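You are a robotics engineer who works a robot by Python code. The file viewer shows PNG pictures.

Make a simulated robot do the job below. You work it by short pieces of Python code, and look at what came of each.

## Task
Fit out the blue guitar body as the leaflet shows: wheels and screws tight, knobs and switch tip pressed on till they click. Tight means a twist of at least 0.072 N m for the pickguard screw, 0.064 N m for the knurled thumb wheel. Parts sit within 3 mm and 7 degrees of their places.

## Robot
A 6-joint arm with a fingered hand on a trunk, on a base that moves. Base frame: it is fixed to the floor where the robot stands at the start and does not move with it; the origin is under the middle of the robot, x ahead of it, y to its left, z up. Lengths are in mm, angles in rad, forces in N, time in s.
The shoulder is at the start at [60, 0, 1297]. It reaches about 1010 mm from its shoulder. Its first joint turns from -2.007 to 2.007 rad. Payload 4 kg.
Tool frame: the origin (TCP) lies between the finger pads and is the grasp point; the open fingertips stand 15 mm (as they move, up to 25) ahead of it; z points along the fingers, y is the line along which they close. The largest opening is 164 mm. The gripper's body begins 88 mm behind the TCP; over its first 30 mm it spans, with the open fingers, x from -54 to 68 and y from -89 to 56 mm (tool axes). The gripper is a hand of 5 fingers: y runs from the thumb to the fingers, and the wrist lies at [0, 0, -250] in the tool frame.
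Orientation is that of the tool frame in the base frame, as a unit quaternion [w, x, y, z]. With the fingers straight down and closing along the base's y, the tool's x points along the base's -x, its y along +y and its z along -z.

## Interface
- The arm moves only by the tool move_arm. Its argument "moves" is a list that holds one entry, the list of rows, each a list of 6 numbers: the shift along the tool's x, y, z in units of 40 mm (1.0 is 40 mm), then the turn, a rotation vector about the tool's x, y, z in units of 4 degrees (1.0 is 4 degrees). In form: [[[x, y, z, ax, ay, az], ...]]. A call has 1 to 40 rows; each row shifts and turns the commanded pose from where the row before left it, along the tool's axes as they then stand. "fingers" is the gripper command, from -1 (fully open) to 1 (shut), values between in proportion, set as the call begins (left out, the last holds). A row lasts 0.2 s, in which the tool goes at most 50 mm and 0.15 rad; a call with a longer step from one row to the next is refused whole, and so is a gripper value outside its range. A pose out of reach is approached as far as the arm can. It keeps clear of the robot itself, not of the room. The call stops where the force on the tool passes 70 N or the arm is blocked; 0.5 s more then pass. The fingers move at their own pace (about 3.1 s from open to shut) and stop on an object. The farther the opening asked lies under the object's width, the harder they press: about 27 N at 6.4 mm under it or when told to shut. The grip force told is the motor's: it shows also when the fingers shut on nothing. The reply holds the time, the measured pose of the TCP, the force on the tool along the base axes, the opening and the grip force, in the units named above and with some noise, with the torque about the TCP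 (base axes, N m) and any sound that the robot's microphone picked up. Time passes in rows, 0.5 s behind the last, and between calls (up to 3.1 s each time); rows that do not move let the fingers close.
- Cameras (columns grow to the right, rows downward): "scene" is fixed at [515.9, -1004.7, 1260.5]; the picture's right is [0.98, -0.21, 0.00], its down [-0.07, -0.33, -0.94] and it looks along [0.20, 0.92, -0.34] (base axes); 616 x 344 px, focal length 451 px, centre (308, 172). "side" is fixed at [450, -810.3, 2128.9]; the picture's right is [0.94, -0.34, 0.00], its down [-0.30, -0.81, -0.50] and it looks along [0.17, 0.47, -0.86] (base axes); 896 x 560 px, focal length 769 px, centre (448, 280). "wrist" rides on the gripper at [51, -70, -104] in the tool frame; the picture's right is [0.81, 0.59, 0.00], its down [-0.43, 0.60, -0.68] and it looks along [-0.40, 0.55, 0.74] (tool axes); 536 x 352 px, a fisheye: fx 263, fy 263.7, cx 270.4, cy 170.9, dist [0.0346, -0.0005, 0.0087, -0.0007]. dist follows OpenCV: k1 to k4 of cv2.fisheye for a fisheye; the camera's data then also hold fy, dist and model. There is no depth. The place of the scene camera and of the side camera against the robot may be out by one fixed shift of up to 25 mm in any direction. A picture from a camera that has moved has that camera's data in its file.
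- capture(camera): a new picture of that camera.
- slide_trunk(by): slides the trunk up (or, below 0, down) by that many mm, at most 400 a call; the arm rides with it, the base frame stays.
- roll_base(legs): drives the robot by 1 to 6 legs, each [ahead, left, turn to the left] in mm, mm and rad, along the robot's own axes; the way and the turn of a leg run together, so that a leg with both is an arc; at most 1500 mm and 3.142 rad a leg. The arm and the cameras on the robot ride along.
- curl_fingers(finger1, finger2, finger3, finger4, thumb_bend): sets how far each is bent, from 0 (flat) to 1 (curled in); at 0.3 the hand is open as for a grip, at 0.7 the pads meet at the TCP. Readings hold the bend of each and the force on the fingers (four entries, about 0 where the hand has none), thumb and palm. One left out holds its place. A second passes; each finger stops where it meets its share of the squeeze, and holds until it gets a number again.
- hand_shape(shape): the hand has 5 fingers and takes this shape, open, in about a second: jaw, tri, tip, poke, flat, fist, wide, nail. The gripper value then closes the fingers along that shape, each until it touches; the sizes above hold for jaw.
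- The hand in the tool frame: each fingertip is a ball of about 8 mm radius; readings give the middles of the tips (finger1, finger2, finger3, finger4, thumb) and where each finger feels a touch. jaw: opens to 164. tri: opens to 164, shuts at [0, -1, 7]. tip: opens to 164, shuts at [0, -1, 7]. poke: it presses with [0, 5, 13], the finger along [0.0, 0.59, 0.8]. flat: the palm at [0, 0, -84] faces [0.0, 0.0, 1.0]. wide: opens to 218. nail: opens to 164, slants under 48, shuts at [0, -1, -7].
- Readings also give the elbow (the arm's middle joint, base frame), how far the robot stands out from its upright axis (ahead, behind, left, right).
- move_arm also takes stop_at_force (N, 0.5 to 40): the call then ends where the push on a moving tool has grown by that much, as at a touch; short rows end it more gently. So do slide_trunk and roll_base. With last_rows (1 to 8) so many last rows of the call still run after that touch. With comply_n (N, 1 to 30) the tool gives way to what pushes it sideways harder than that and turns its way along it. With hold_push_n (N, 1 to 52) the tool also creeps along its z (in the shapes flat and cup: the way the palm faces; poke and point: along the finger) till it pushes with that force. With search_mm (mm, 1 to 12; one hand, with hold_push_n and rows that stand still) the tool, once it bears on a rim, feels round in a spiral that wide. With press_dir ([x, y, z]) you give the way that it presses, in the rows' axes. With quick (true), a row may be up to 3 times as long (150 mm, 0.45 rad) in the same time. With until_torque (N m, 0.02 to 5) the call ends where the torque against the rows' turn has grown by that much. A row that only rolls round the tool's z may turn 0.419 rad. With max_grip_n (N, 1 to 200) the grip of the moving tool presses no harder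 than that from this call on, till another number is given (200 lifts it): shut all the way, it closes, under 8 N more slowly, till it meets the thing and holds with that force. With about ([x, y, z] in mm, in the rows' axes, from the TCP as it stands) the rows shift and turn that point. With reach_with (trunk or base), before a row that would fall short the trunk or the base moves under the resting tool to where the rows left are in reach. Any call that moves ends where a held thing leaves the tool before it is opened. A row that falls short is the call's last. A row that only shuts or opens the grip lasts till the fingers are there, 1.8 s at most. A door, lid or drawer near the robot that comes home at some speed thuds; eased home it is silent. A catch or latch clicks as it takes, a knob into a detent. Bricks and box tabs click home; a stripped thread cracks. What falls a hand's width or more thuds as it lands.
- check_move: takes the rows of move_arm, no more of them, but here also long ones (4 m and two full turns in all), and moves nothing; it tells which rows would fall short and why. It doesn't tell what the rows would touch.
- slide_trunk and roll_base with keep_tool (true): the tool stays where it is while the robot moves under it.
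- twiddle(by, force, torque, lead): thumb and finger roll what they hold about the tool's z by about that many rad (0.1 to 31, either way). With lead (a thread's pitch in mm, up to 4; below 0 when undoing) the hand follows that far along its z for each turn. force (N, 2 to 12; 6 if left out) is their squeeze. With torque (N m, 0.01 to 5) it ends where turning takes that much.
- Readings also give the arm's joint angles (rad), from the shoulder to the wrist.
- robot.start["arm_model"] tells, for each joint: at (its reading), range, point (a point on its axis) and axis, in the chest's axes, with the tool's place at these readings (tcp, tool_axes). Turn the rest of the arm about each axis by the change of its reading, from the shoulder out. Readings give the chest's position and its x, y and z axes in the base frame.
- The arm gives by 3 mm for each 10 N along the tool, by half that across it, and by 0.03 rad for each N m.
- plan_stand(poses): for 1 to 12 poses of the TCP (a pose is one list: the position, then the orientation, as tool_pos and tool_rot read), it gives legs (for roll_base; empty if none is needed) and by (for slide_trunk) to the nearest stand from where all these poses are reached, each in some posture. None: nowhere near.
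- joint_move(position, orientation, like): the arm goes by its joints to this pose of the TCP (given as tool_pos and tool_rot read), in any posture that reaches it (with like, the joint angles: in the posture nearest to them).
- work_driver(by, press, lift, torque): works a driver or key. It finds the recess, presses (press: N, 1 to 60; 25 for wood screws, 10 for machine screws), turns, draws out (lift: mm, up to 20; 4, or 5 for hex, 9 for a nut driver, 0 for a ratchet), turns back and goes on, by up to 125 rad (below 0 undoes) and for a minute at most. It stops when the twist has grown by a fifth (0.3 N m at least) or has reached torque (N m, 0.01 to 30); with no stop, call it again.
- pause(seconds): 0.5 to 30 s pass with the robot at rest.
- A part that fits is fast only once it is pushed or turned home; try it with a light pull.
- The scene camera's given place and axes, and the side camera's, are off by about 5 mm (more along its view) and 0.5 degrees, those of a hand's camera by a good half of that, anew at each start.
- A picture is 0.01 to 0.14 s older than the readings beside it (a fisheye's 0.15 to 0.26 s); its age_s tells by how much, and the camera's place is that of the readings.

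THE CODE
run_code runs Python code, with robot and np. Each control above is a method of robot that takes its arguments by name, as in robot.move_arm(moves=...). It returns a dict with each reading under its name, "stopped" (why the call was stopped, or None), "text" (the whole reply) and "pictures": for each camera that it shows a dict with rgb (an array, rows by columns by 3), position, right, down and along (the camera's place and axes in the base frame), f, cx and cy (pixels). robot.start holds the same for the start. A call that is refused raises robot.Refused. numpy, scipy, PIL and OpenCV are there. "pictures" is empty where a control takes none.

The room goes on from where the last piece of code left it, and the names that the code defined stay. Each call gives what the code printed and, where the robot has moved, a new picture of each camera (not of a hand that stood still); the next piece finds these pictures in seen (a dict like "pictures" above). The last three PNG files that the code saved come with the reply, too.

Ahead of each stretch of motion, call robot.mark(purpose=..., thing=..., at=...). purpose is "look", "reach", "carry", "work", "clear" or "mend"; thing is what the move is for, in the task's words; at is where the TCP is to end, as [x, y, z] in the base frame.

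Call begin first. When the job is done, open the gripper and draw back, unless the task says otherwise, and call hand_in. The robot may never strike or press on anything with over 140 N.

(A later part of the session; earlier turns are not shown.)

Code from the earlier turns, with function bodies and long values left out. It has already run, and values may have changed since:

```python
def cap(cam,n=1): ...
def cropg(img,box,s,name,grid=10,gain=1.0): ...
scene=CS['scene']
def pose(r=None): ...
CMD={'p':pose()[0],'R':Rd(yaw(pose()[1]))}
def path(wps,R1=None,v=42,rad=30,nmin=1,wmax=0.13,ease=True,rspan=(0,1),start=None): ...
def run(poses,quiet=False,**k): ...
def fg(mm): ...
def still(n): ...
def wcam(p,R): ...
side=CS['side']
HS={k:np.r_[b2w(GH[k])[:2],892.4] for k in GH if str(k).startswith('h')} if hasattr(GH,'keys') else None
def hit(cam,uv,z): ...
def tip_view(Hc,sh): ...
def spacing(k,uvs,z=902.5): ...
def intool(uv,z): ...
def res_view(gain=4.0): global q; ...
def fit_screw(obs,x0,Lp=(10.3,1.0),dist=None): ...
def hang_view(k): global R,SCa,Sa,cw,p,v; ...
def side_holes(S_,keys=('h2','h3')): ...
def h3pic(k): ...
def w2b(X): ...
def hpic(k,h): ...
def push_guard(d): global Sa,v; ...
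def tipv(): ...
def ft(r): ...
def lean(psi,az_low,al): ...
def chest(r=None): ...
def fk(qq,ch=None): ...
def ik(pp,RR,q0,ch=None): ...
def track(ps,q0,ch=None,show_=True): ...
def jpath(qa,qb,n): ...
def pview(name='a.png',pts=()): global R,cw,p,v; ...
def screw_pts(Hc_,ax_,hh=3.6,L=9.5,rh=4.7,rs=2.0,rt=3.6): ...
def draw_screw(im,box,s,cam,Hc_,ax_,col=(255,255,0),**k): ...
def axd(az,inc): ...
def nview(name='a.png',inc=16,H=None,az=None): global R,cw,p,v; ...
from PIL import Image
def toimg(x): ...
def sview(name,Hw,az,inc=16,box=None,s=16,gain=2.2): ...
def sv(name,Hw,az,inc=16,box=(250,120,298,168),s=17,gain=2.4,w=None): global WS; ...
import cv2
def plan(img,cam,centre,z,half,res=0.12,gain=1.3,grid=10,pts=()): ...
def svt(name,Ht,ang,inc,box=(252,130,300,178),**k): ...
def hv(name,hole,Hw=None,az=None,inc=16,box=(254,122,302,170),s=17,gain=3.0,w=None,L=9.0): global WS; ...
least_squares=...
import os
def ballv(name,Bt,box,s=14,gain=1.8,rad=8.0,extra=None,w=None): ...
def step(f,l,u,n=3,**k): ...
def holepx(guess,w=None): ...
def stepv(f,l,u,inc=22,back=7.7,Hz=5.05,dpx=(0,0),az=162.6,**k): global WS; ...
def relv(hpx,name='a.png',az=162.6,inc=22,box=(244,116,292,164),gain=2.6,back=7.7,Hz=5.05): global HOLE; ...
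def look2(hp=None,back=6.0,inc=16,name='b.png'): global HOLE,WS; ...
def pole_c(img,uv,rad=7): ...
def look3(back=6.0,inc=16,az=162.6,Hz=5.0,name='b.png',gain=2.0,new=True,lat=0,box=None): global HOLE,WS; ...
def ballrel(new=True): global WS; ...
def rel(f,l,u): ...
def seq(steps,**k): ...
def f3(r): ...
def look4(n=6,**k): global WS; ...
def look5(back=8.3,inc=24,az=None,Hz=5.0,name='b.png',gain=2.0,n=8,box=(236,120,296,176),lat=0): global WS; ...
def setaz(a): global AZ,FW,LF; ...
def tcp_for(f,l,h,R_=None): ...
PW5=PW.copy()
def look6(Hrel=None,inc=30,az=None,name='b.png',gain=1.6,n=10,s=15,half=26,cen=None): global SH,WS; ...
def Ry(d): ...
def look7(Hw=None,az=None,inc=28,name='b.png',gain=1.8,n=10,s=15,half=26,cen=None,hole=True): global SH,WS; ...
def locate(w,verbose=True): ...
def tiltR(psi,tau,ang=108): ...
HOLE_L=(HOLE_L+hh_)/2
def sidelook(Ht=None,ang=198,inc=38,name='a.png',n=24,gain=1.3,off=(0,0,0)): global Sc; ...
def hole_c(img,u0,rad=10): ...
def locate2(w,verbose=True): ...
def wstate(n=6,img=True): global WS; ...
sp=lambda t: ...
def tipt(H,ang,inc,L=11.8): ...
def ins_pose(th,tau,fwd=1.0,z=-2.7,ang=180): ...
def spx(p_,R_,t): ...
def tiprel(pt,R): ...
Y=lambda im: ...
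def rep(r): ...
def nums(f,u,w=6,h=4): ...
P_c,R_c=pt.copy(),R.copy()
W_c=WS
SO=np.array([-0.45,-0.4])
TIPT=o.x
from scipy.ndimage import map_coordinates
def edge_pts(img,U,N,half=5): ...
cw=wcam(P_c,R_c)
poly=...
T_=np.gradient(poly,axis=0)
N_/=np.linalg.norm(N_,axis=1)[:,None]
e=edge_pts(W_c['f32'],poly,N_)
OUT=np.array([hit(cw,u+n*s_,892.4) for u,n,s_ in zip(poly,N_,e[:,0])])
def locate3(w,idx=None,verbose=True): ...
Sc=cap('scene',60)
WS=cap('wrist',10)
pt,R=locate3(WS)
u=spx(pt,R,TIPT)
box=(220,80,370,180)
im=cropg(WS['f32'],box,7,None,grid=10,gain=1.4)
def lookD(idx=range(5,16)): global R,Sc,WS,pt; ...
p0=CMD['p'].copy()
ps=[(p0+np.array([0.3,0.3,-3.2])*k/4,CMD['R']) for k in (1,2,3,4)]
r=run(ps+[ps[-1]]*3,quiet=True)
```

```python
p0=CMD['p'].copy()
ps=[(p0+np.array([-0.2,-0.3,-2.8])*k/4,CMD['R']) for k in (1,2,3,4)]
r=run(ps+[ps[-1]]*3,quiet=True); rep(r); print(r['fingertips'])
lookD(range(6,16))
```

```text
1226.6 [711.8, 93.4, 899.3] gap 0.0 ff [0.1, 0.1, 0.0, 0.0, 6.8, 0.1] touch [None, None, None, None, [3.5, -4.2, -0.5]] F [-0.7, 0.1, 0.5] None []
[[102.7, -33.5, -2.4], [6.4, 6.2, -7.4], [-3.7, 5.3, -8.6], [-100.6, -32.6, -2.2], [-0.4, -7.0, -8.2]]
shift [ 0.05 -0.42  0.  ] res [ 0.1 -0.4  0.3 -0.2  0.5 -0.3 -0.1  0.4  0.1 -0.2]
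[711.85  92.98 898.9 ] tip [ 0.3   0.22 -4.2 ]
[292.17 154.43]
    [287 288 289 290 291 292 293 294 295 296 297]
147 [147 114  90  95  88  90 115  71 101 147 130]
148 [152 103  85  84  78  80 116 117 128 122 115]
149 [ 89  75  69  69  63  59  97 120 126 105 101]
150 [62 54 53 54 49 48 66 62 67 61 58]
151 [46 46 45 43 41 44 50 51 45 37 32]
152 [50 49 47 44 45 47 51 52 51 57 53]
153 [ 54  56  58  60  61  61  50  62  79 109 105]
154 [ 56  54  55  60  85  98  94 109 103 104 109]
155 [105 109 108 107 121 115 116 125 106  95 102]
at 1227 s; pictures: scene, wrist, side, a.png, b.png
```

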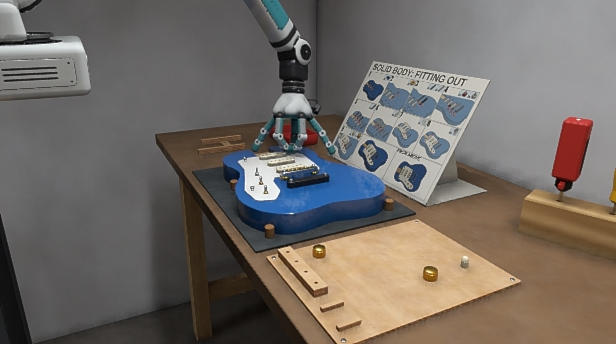

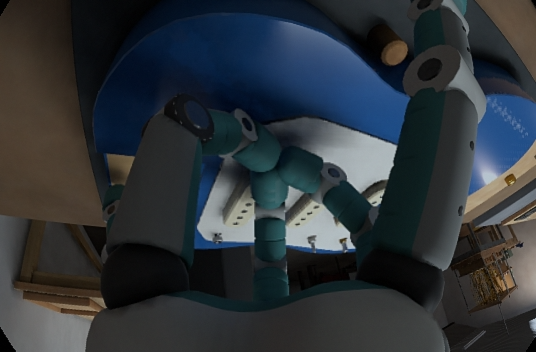

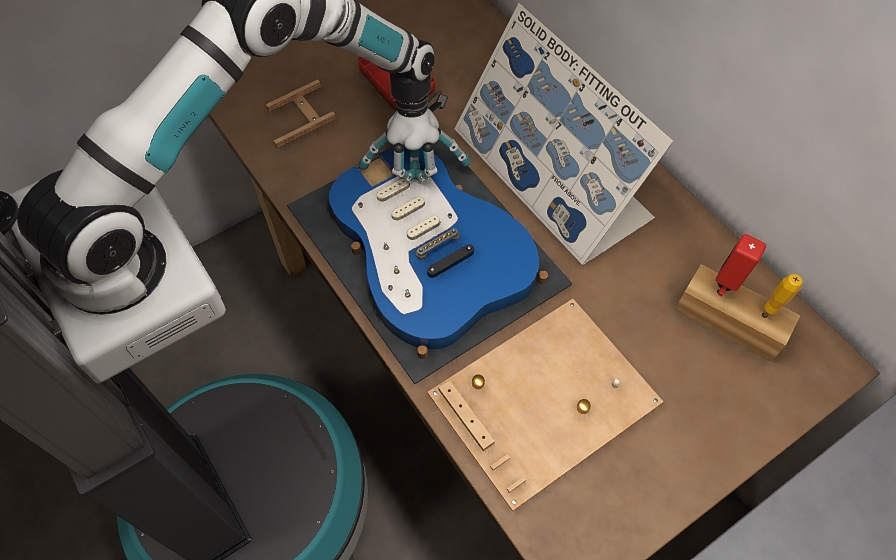

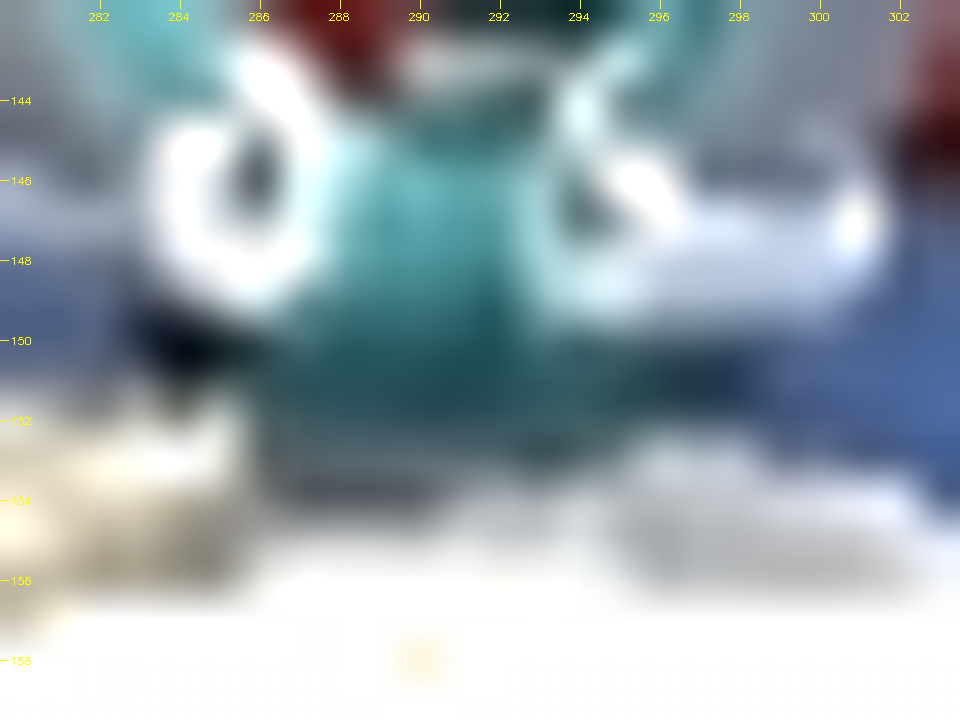

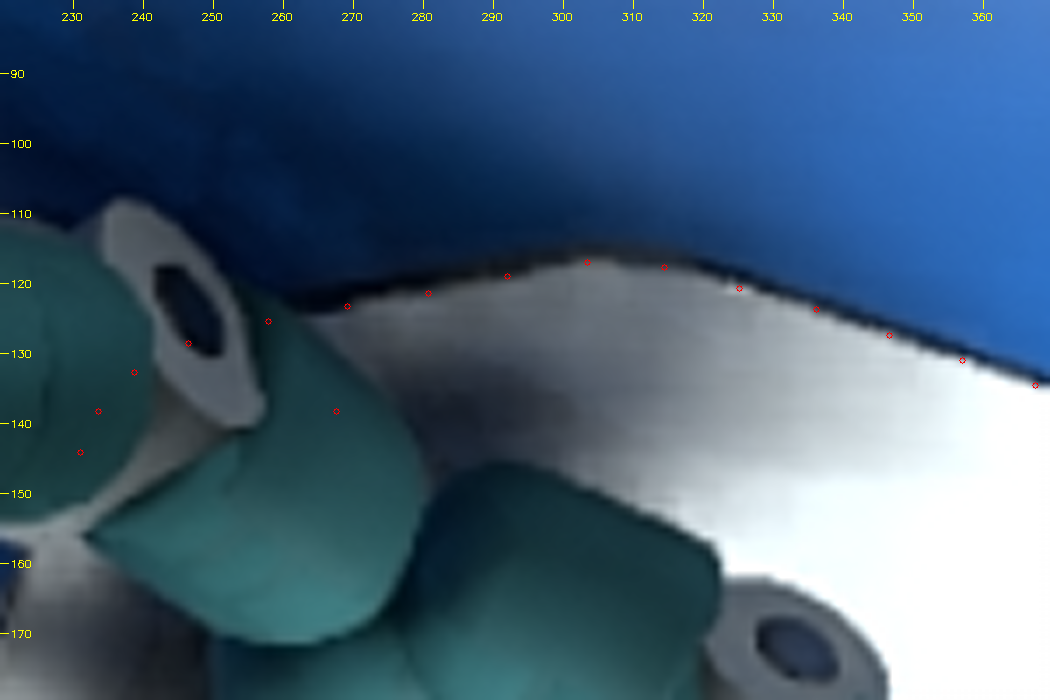

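```python
robot.mark(purpose='clear',thing='pickguard screw',at=[712,93,899])
r=run(still(4),quiet=True,fingers=fg(5.5)); rep(r); print(r['fingertips'])
lookD(range(6,16))
cropg(WS['f32'],(245,115,315,185),14,'c.png',grid=5,gain=2.2)
```

```text
1228.5 [711.7, 94.9, 899.0] gap 5.1 ff [0.0, 0.1, 0.0, 0.1, 8.1, 0.0] touch [None, None, None, None, [1.0, -6.9, -1.5]] F [0.4, 4.9, -0.1] None []
[[102.7, -33.5, -2.4], [6.5, 9.3, -6.9], [-5.8, 6.5, -8.1], [-100.6, -32.6, -2.2], [0.2, -12.2, -7.4]]
shift [ 0.32 -0.83  0.  ] res [ 0.4 -0.  -0.8 -0.1  0.3 -0.1 -0.2  0.4  0.  -0.1]
[712.02  94.07 898.6 ] tip [ 0.48  1.35 -4.48]
[292.16 154.4 ]
    [287 288 289 290 291 292 293 294 295 296 297]
147 [127  95  96  95  84  85 104  99  75 140 155]
148 [103  83  87  81  74  75  97 121 128 127 122]
149 [ 75  67  68  67  58  58  69  90 115 106 100]
150 [54 52 53 50 43 44 47 64 55 45 41]
151 [43 47 47 42 35 40 42 46 45 35 28]
152 [60 53 51 41 38 43 43 47 53 65 60]
153 [68 65 62 60 59 51 43 67 83 96 96]
154 [ 65  70  75  83 109 109 114 110  92  92 102]
155 [121 127 124 129 145 127 138 138  98  86  98]
at 1229 s; pictures: scene, wrist, side, a.png, b.png, c.png
```

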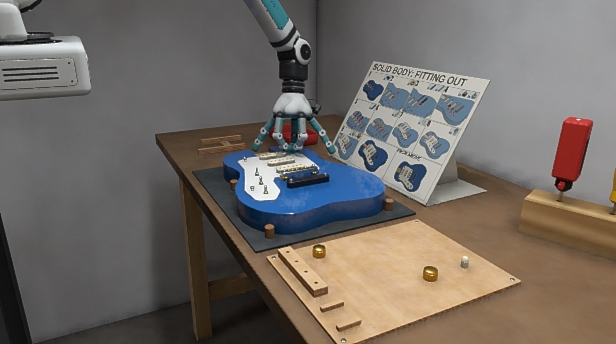

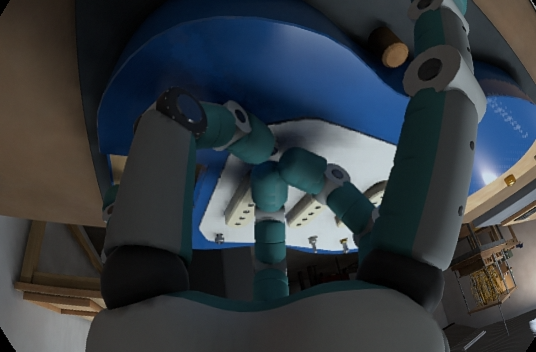

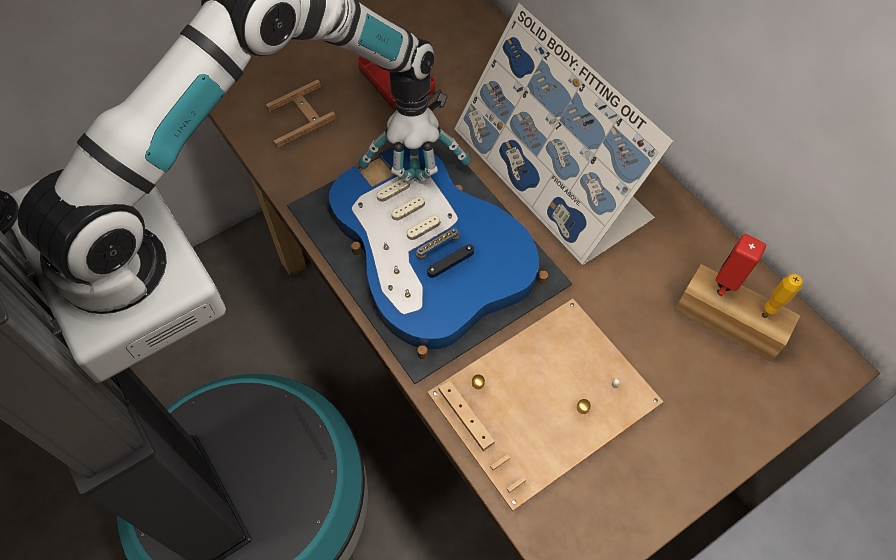

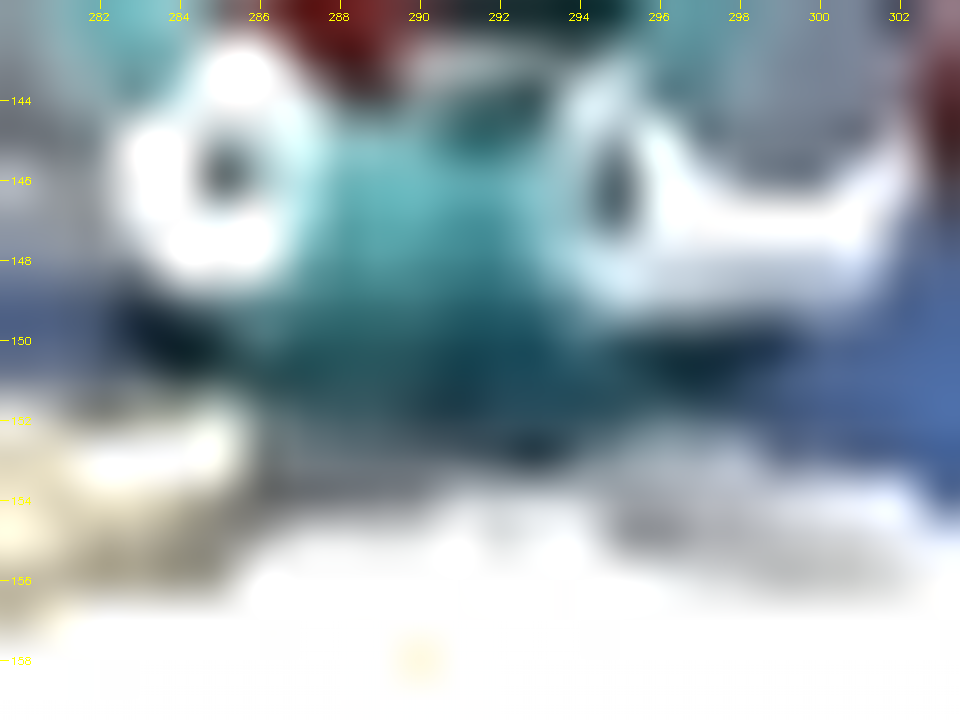

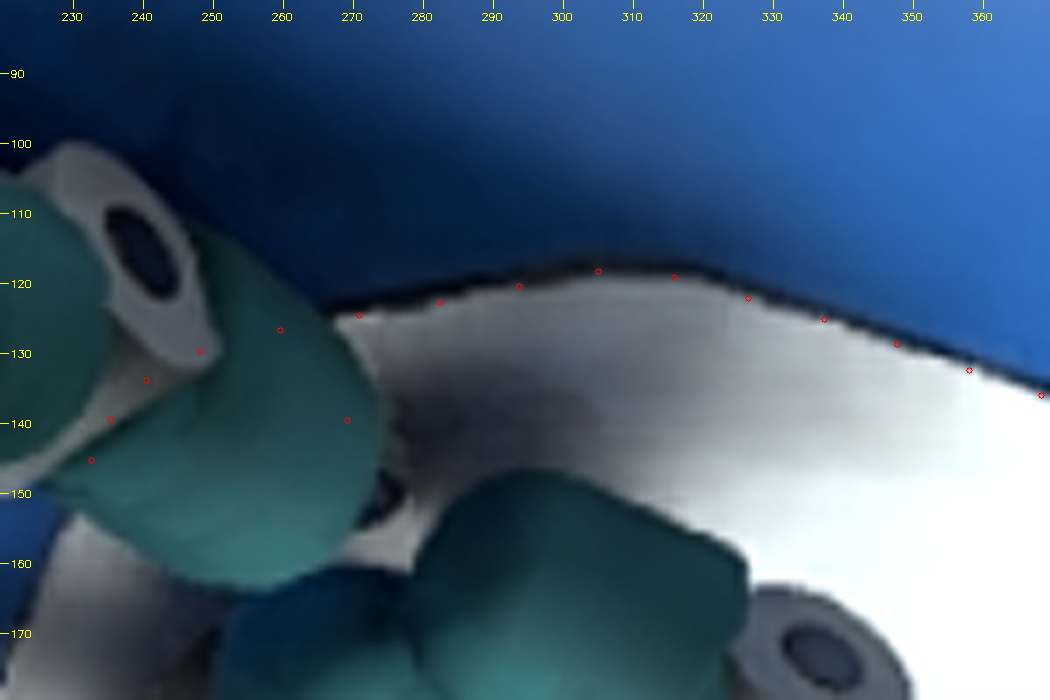

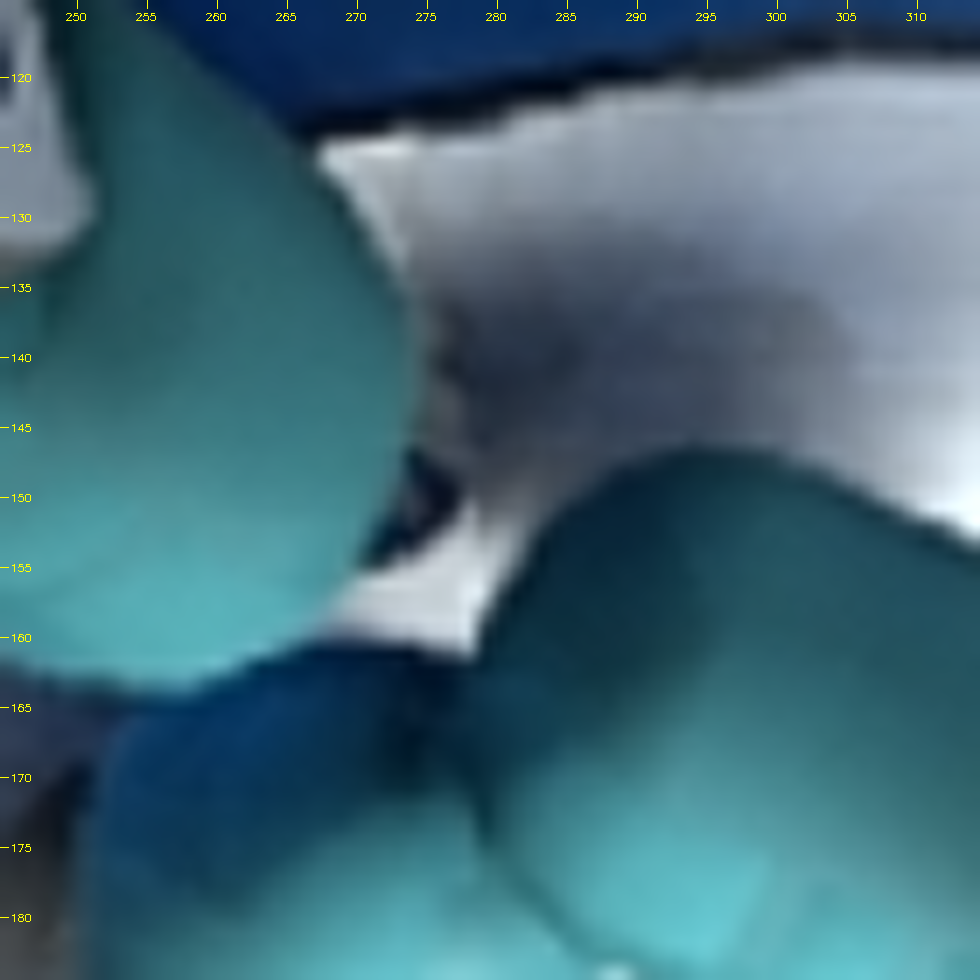

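```python
r=run(still(4),quiet=True,fingers=fg(18)); rep(r); print(r['fingertips'])
WS=cap('wrist',10); pt,R=locate3(WS,list(range(7,16)))
box=(240,115,310,185); s=14
im=cropg(WS['f32'],box,s,None,grid=5,gain=2.0); im0=im.copy()
draw_screw(im,box,s,wcam(pt,R),HOLE_L+[0,0,7.5],np.array([0,0,-1.]),L=8.9,hh=4.0,rh=4.25,rt=3.8)
Image.fromarray(np.hstack([im,im0])).save('c.png')
```

```text
1230.3 [711.7, 94.6, 899.2] gap 18.6 ff [0.0, 0.0, 0.0, 0.0, 0.0, 0.0] touch None F [-0.3, 0.7, 0.3] None []
[[112.5, -35.6, -11.9], [10.1, 14.5, -7.5], [-9.8, 13.6, -7.4], [-113.2, -36.7, -11.2], [0.7, -17.3, -8.0]]
shift [ 0.29 -0.27  0.  ] res [ 0.1 -0.4  0.1  0.2 -0.2 -0.1  0.4  0.  -0.2]
at 1230 s; pictures: scene, wrist, side, c.png
```

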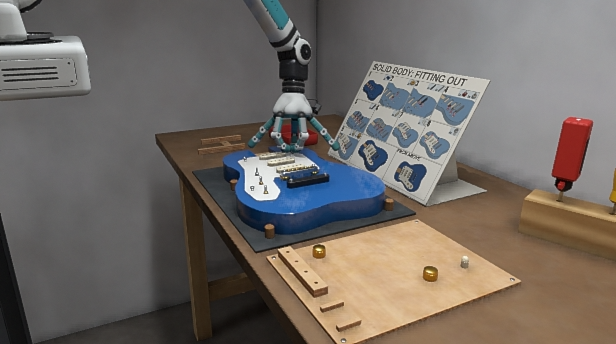

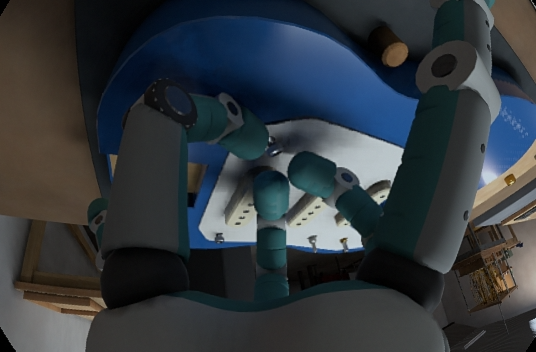

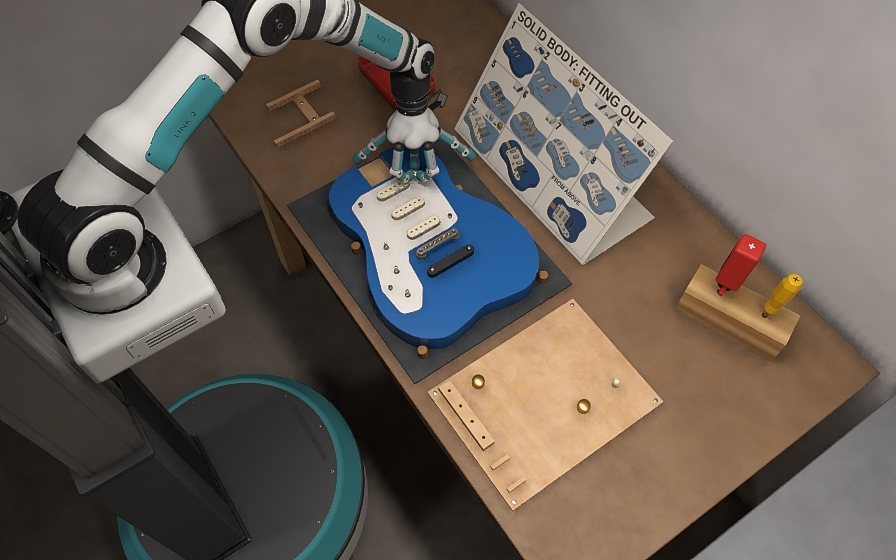

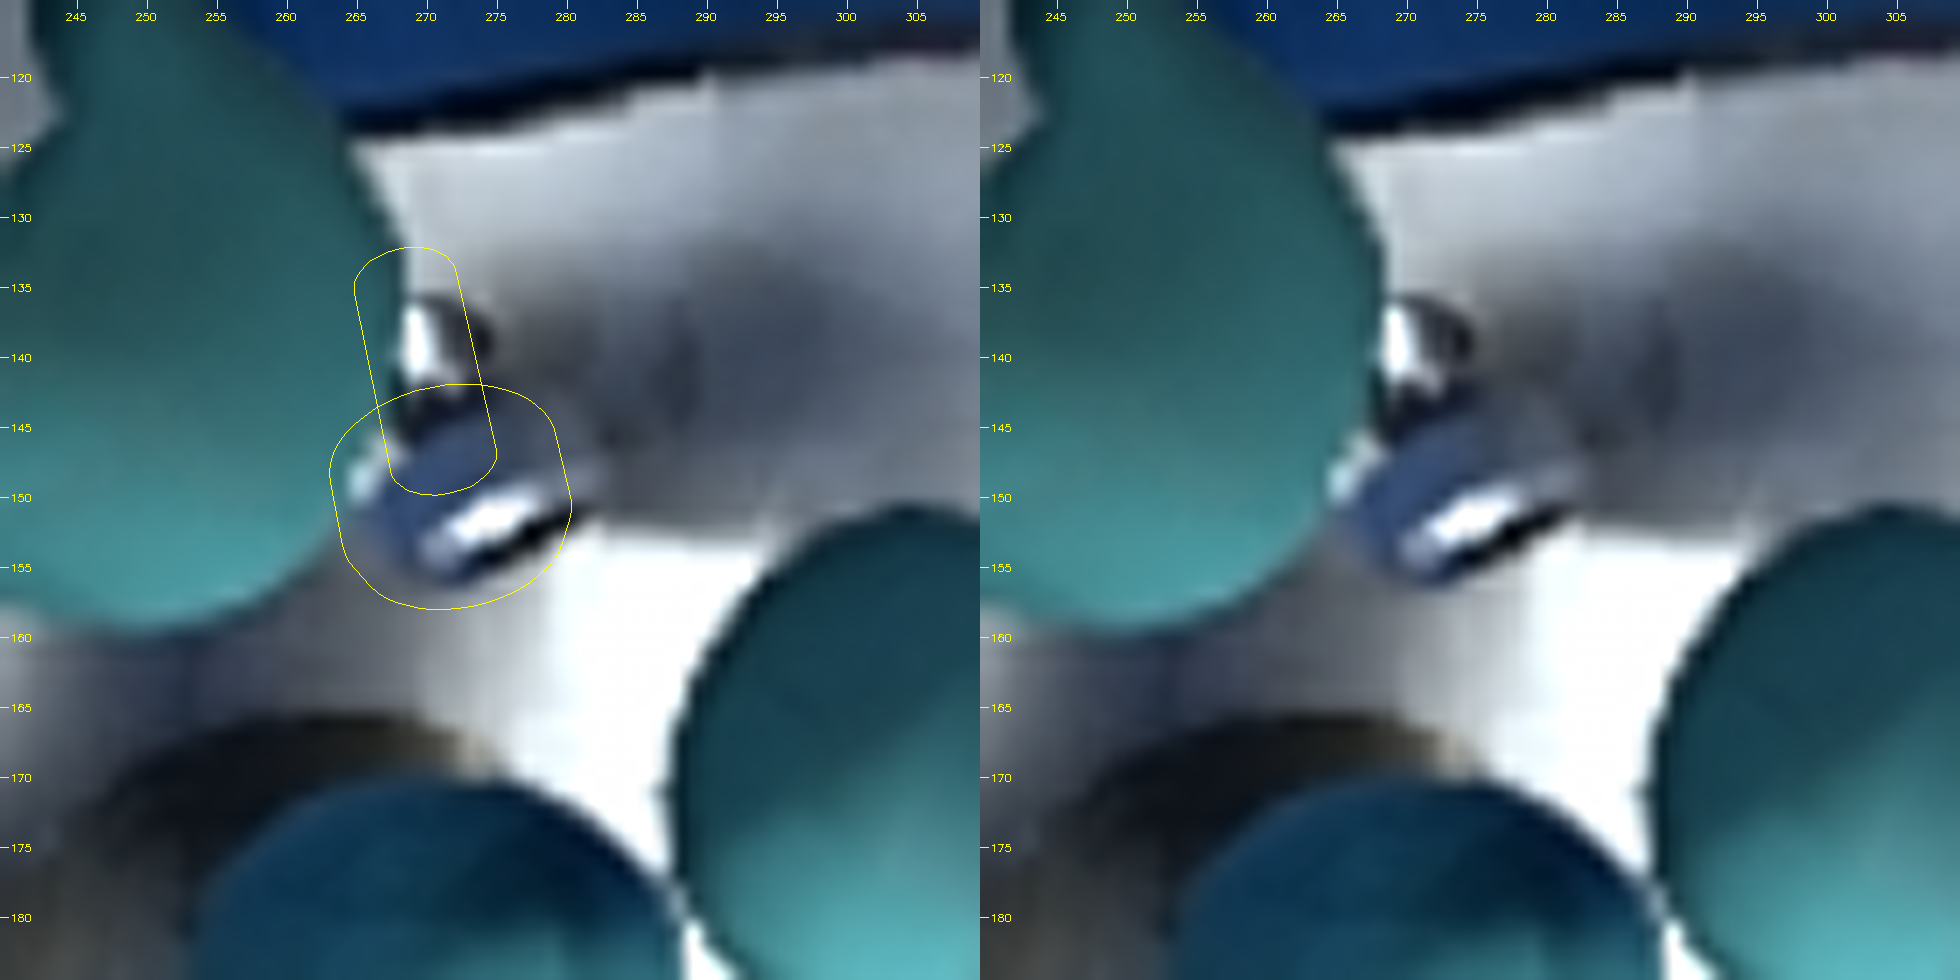

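```python
cw=wcam(pt,R); box=(256,128,292,164); s=14
cam=pt+R@np.array([51,-70,-104.]); v=cam-HOLE_L; print('cam az',np.degrees(np.arctan2(v[1],v[0])),'el',np.degrees(np.arctan2(v[2],np.hypot(v[0],v[1]))))
ims=[]
for az,inc in [(216,70),(246,65),(266,60),(246,50),(266,70),(286,60),(236,60),(256,40)]:
    d=np.array([np.cos(np.radians(az))*np.cos(np.radians(inc)),np.sin(np.radians(az))*np.cos(np.radians(inc)),np.sin(np.radians(inc))])
    tip=HOLE_L+[0,0,-1.9]-d*(1.9-2*np.cos(np.radians(inc)))/np.sin(np.radians(inc)); H=tip+11.8*d
    im=cropg(WS['f32'],box,s,None,grid=0,gain=2.0)
    draw_screw(im,box,s,cw,H,-d,L=9.8,hh=4.0,rh=4.25,rt=3.8)
    cv2.putText(im,f'{az} {inc}',(5,20),0,0.7,(255,0,0),2); ims.append(im)
Image.fromarray(np.vstack([np.hstack(ims[:4]),np.hstack(ims[4:])])).save('a.png')
Sc=cap('scene',60); cropg(Sc['f32'],(280,142,304,160),40,'b.png',grid=2,gain=1.8)
Sd=cap('side',30); cropg(Sd['f32'],(400,158,432,186),28,'c.png',grid=4,gain=1.4)
```

```text
cam az 44.87452548066978 el 39.71125609995248
at 1230 s; pictures: b.png, c.png
```

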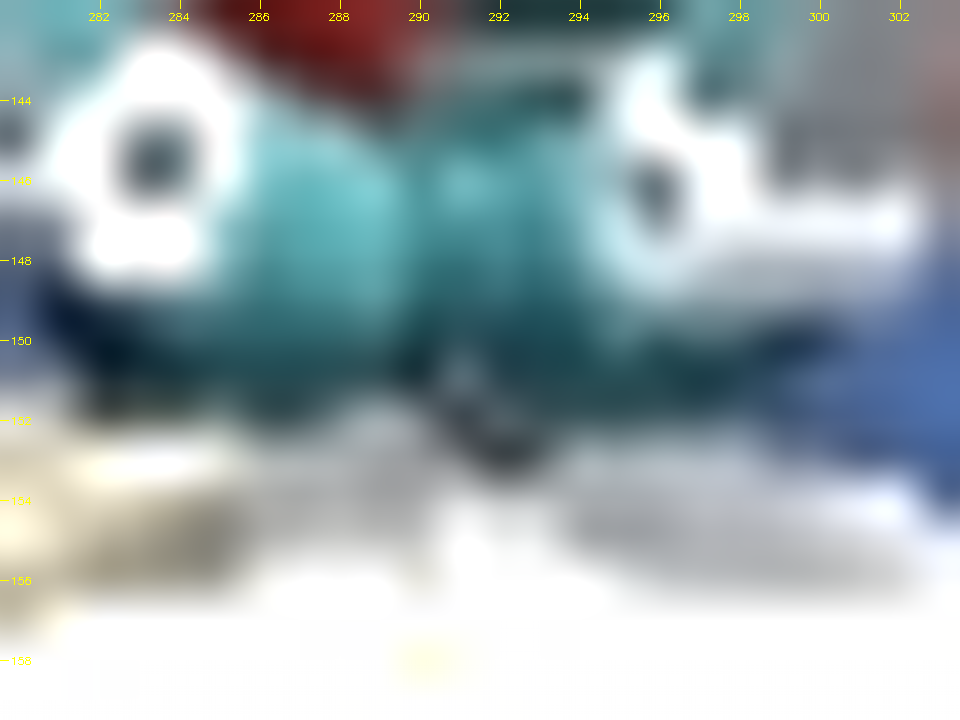

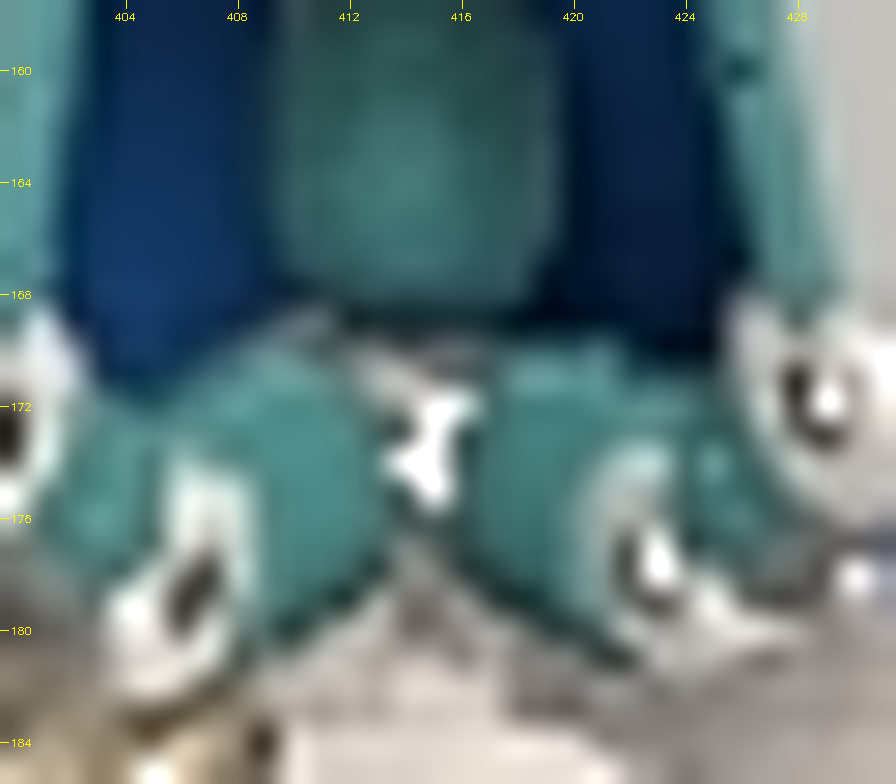

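View /tmp/a.png

```text
The path /tmp/a.png does not exist. Please provide a valid path.
```

```python
Image.fromarray(np.vstack([np.hstack(ims[:4]),np.hstack(ims[4:])])).save('d.png')
print(os.getcwd())
```

```text
/workdir/runs/start0
at 1230 s; pictures: none, as the robot has not moved
```

```python
big=np.vstack([np.hstack(ims[:4]),np.hstack(ims[4:])]); print(big.shape)
Image.fromarray(cv2.resize(big,None,fx=0.8,fy=0.8,interpolation=cv2.INTER_AREA)).save('a.png')
```

```text
(1008, 2016, 3)
at 1230 s; pictures: a.png
```

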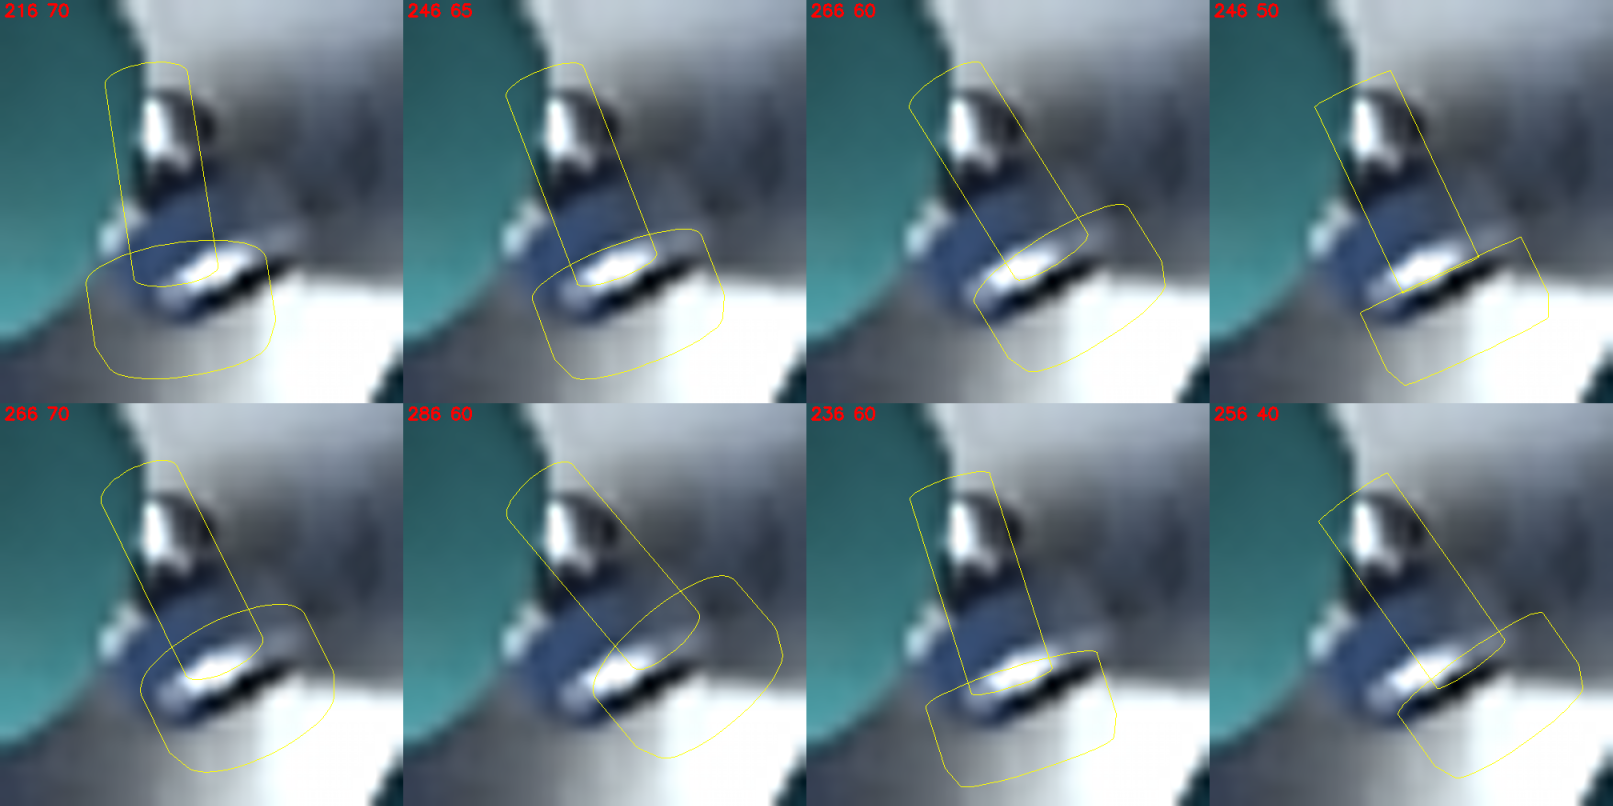

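```python
W_d,P_d,R_d=WS,pt.copy(),R.copy()
robot.mark(purpose='clear',thing='pickguard screw',at=[712,94,922])
p0=CMD['p'].copy()
ps=path([p0+[0,0,24.0]],None,v=5)
r=run(ps+[ps[-1]]*2,quiet=True); rep(r)
WS=cap('wrist',12); pt,R=locate3(WS); cw=wcam(pt,R)
u=np.asarray(cw.proj(HOLE_L[None]))[0]; box=(int(u[0])-20,int(u[1])-14,int(u[0])+24,int(u[1])+26); s=20
im=cropg(WS['f32'],box,s,None,grid=5,gain=1.7)
a=np.radians(np.arange(0,360,6)); c=np.stack([HOLE_L[0]+3*np.cos(a),HOLE_L[1]+3*np.sin(a),np.full_like(a,892.4)],-1)
cv2.polylines(im,[np.round((np.asarray(cw.proj(c))[:,:2]+0.5-np.array(box[:2]))*s).astype(np.int32)],True,(255,0,0),1)
Image.fromarray(im).save('a.png')
Sc=cap('scene',60); cropg(Sc['f32'],(280,142,304,160),36,'b.png',grid=2,gain=1.5)
Sd=cap('side',30); cropg(Sd['f32'],(400,162,432,186),28,'c.png',grid=4,gain=1.1)
```

```text
1232.4 [710.9, 92.0, 923.8] gap 18.6 ff [0.0, 0.1, 0.1, 0.1, 0.0, 0.0] touch None F [0.1, -0.3, -1.2] None []
shift [ 0.58 -0.4   0.  ] res [-0.9  0.2  0.1  0.   0.   0.1 -0.3  0.4 -0.2  0.5  0.3 -0.4 -0.4  0.1 -0.1 -0. ]
at 1232 s; pictures: scene, wrist, side, a.png, b.png, c.png
```

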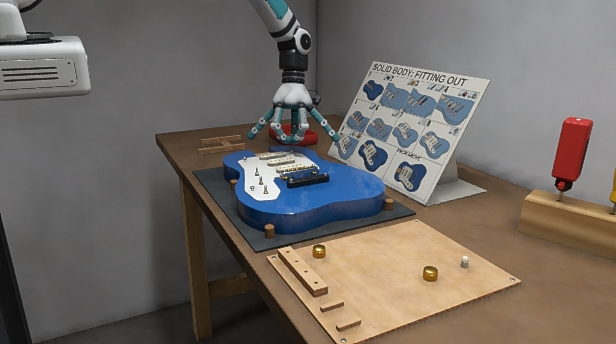

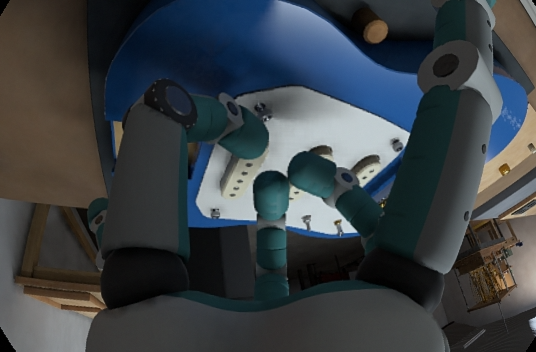

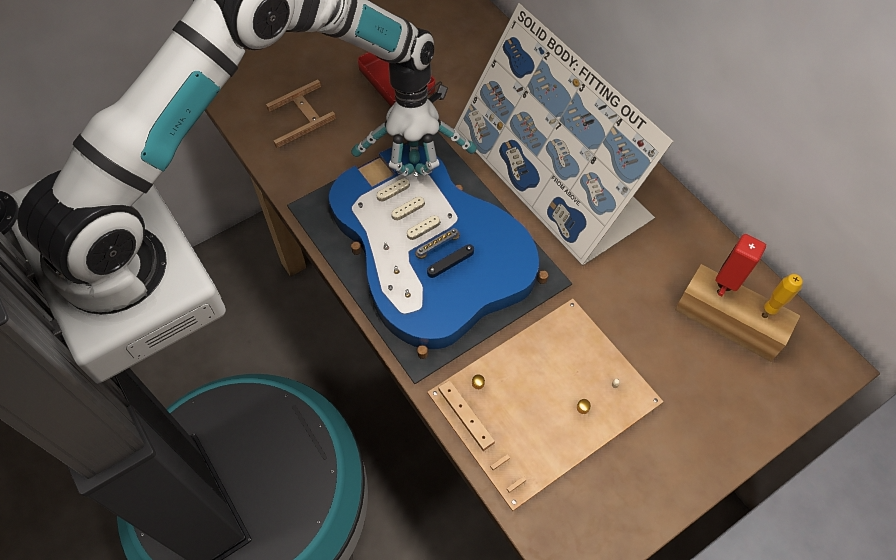

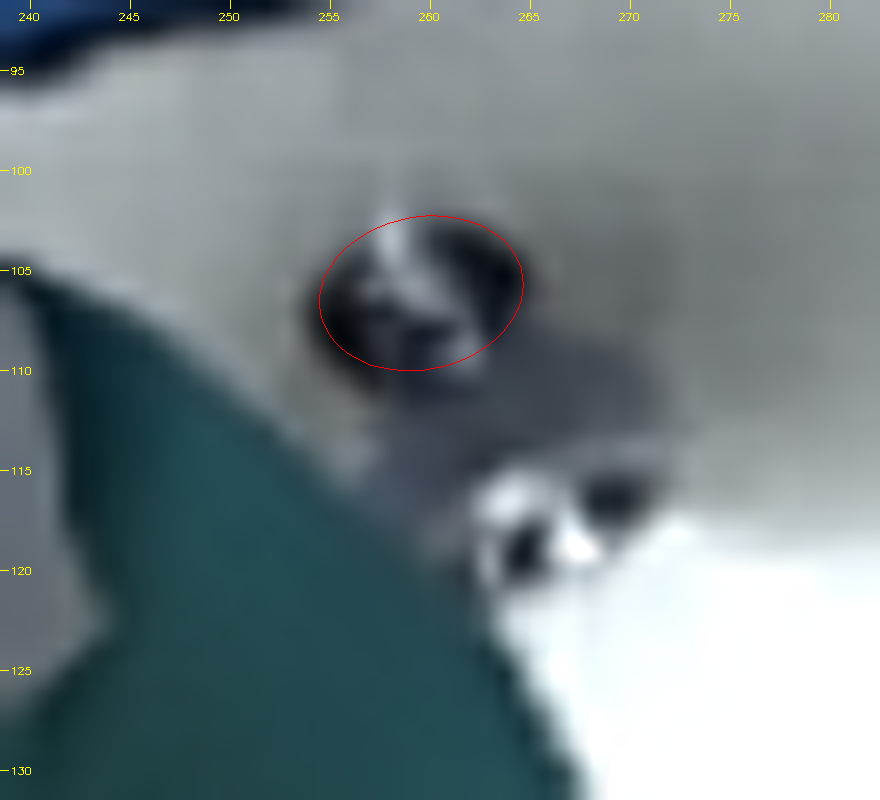

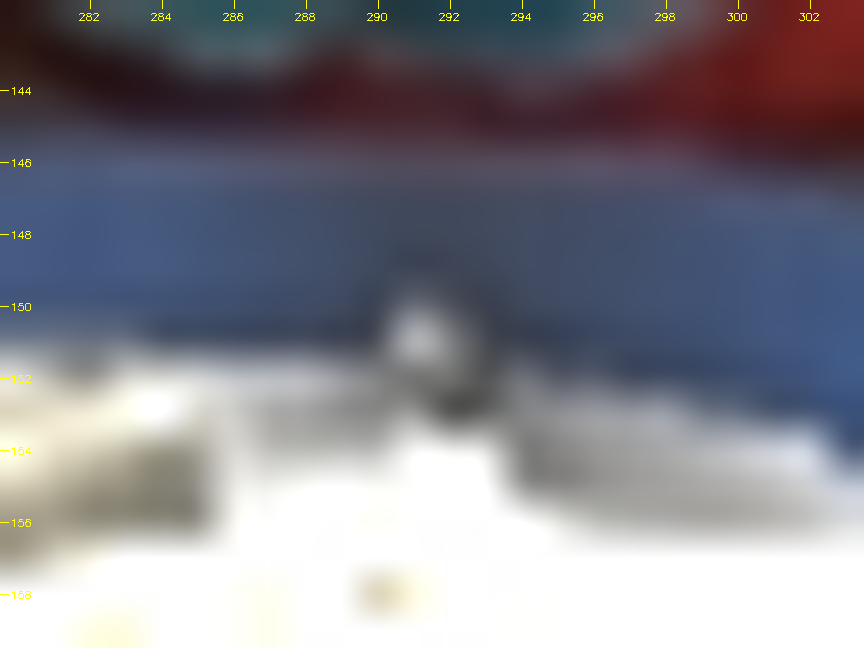

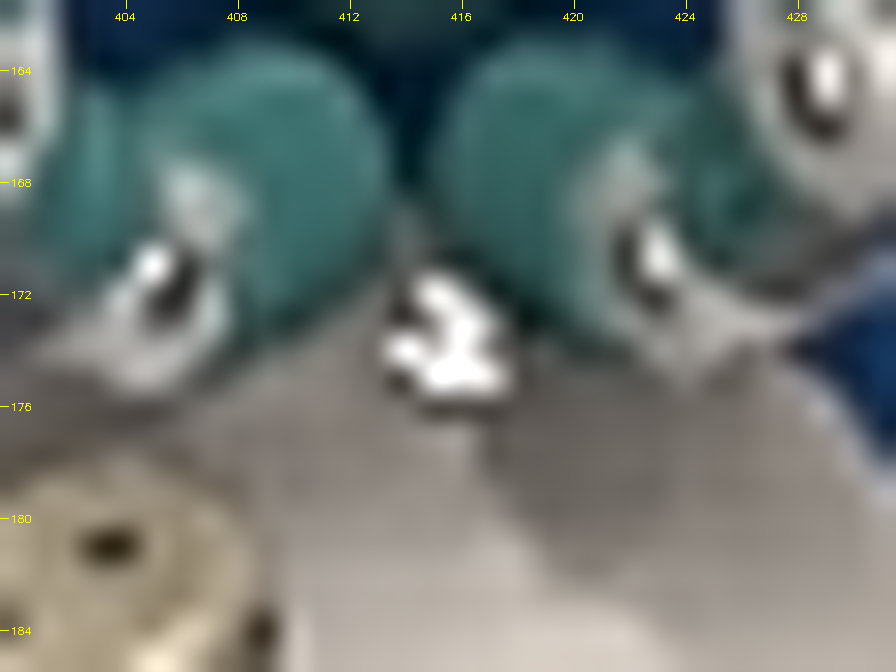

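```python
W_e,P_e,R_e=WS,pt.copy(),R.copy()
ce,cd=wcam(P_e,R_e),wcam(P_d,R_d)
print('side offset via poles', np.round(np.asarray(side.proj(PW5[:2]))[:,:2],2))
SOS=np.array([403.3,181.0])-np.asarray(side.proj(PW5[:1]))[0,:2]; print(SOS)
pr=lambda c,X:np.asarray(c.proj(np.asarray(X)[None]))[0,:2]
def res(x):
    H=x[:3]; d=-axd(x[3]+180,x[4])
    return np.concatenate([(pr(ce,H)-[264.7,115.0])/0.7,(pr(cd,H)-[274.0,149.3])/0.7,(pr(scene,H+1.5*d)+SO-[291.5,150.8])/0.3,(pr(side,H+2*d)+SOS-[415.4,173.6])/0.4,
        (pr(ce,H+2*d)-[266.2,117.6])/0.7,(pr(cd,H+2*d)-[276.3,152.6])/0.7,np.cross(d,H-(HOLE_L+[0,0,-1]))/1.0])
o=least_squares(res,[715,93,898,250,60]); print(np.round(o.x,1),np.round(o.fun,1)); H=o.x[:3]; d=-axd(o.x[3]+180,o.x[4]); print('rel hole',H-HOLE_L,'tip',H-11.8*d-HOLE_L)
ims=[]
for W_,c_,box in ((W_e,ce,(246,94,282,130)),(W_d,cd,(256,128,292,164))):
    im=cropg(W_['f32'],box,18,None,grid=0,gain=1.8); draw_screw(im,box,18,c_,H,-d,L=9.8,hh=4.0,rh=4.25,rt=3.8); ims.append(im)
Image.fromarray(np.hstack(ims)).save('a.png')
Sd=cap('side',30); ims=[]; Sc=cap('scene',40)
for k,h in HS.items() if isinstance(HS,dict) else enumerate(HS):
    h=np.r_[np.array(h)[:2],892.4]; u=pr(side,h); a_=cropg(Sd['f32'],(int(u[0])-7,int(u[1])-9,int(u[0])+7,int(u[1])+5),24,None,grid=0)
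    u=pr(scene,h); b_=cropg(Sc['f32'],(int(u[0])-7,int(u[1])-9,int(u[0])+7,int(u[1])+5),24,None,grid=0,gain=1.2); ims.append(np.vstack([a_,b_]))
Image.fromarray(np.hstack(ims)).save('b.png')
```

```text
side offset via poles [[404.21 181.61]
 [399.82 183.95]]
[-0.91 -0.61]
[715.1  93.7 897.6 259.5  63.2] [-0.7 -0.2  0.9  0.2  1.5  0.4 -0.4  0.3 -0.7  0.2  0.1  0.2 -0.1 -0.2 -0.1]
rel hole [-0.76 -2.98  5.24] tip [ 0.21  2.25 -5.3 ]
at 1232 s; pictures: a.png, b.png
```

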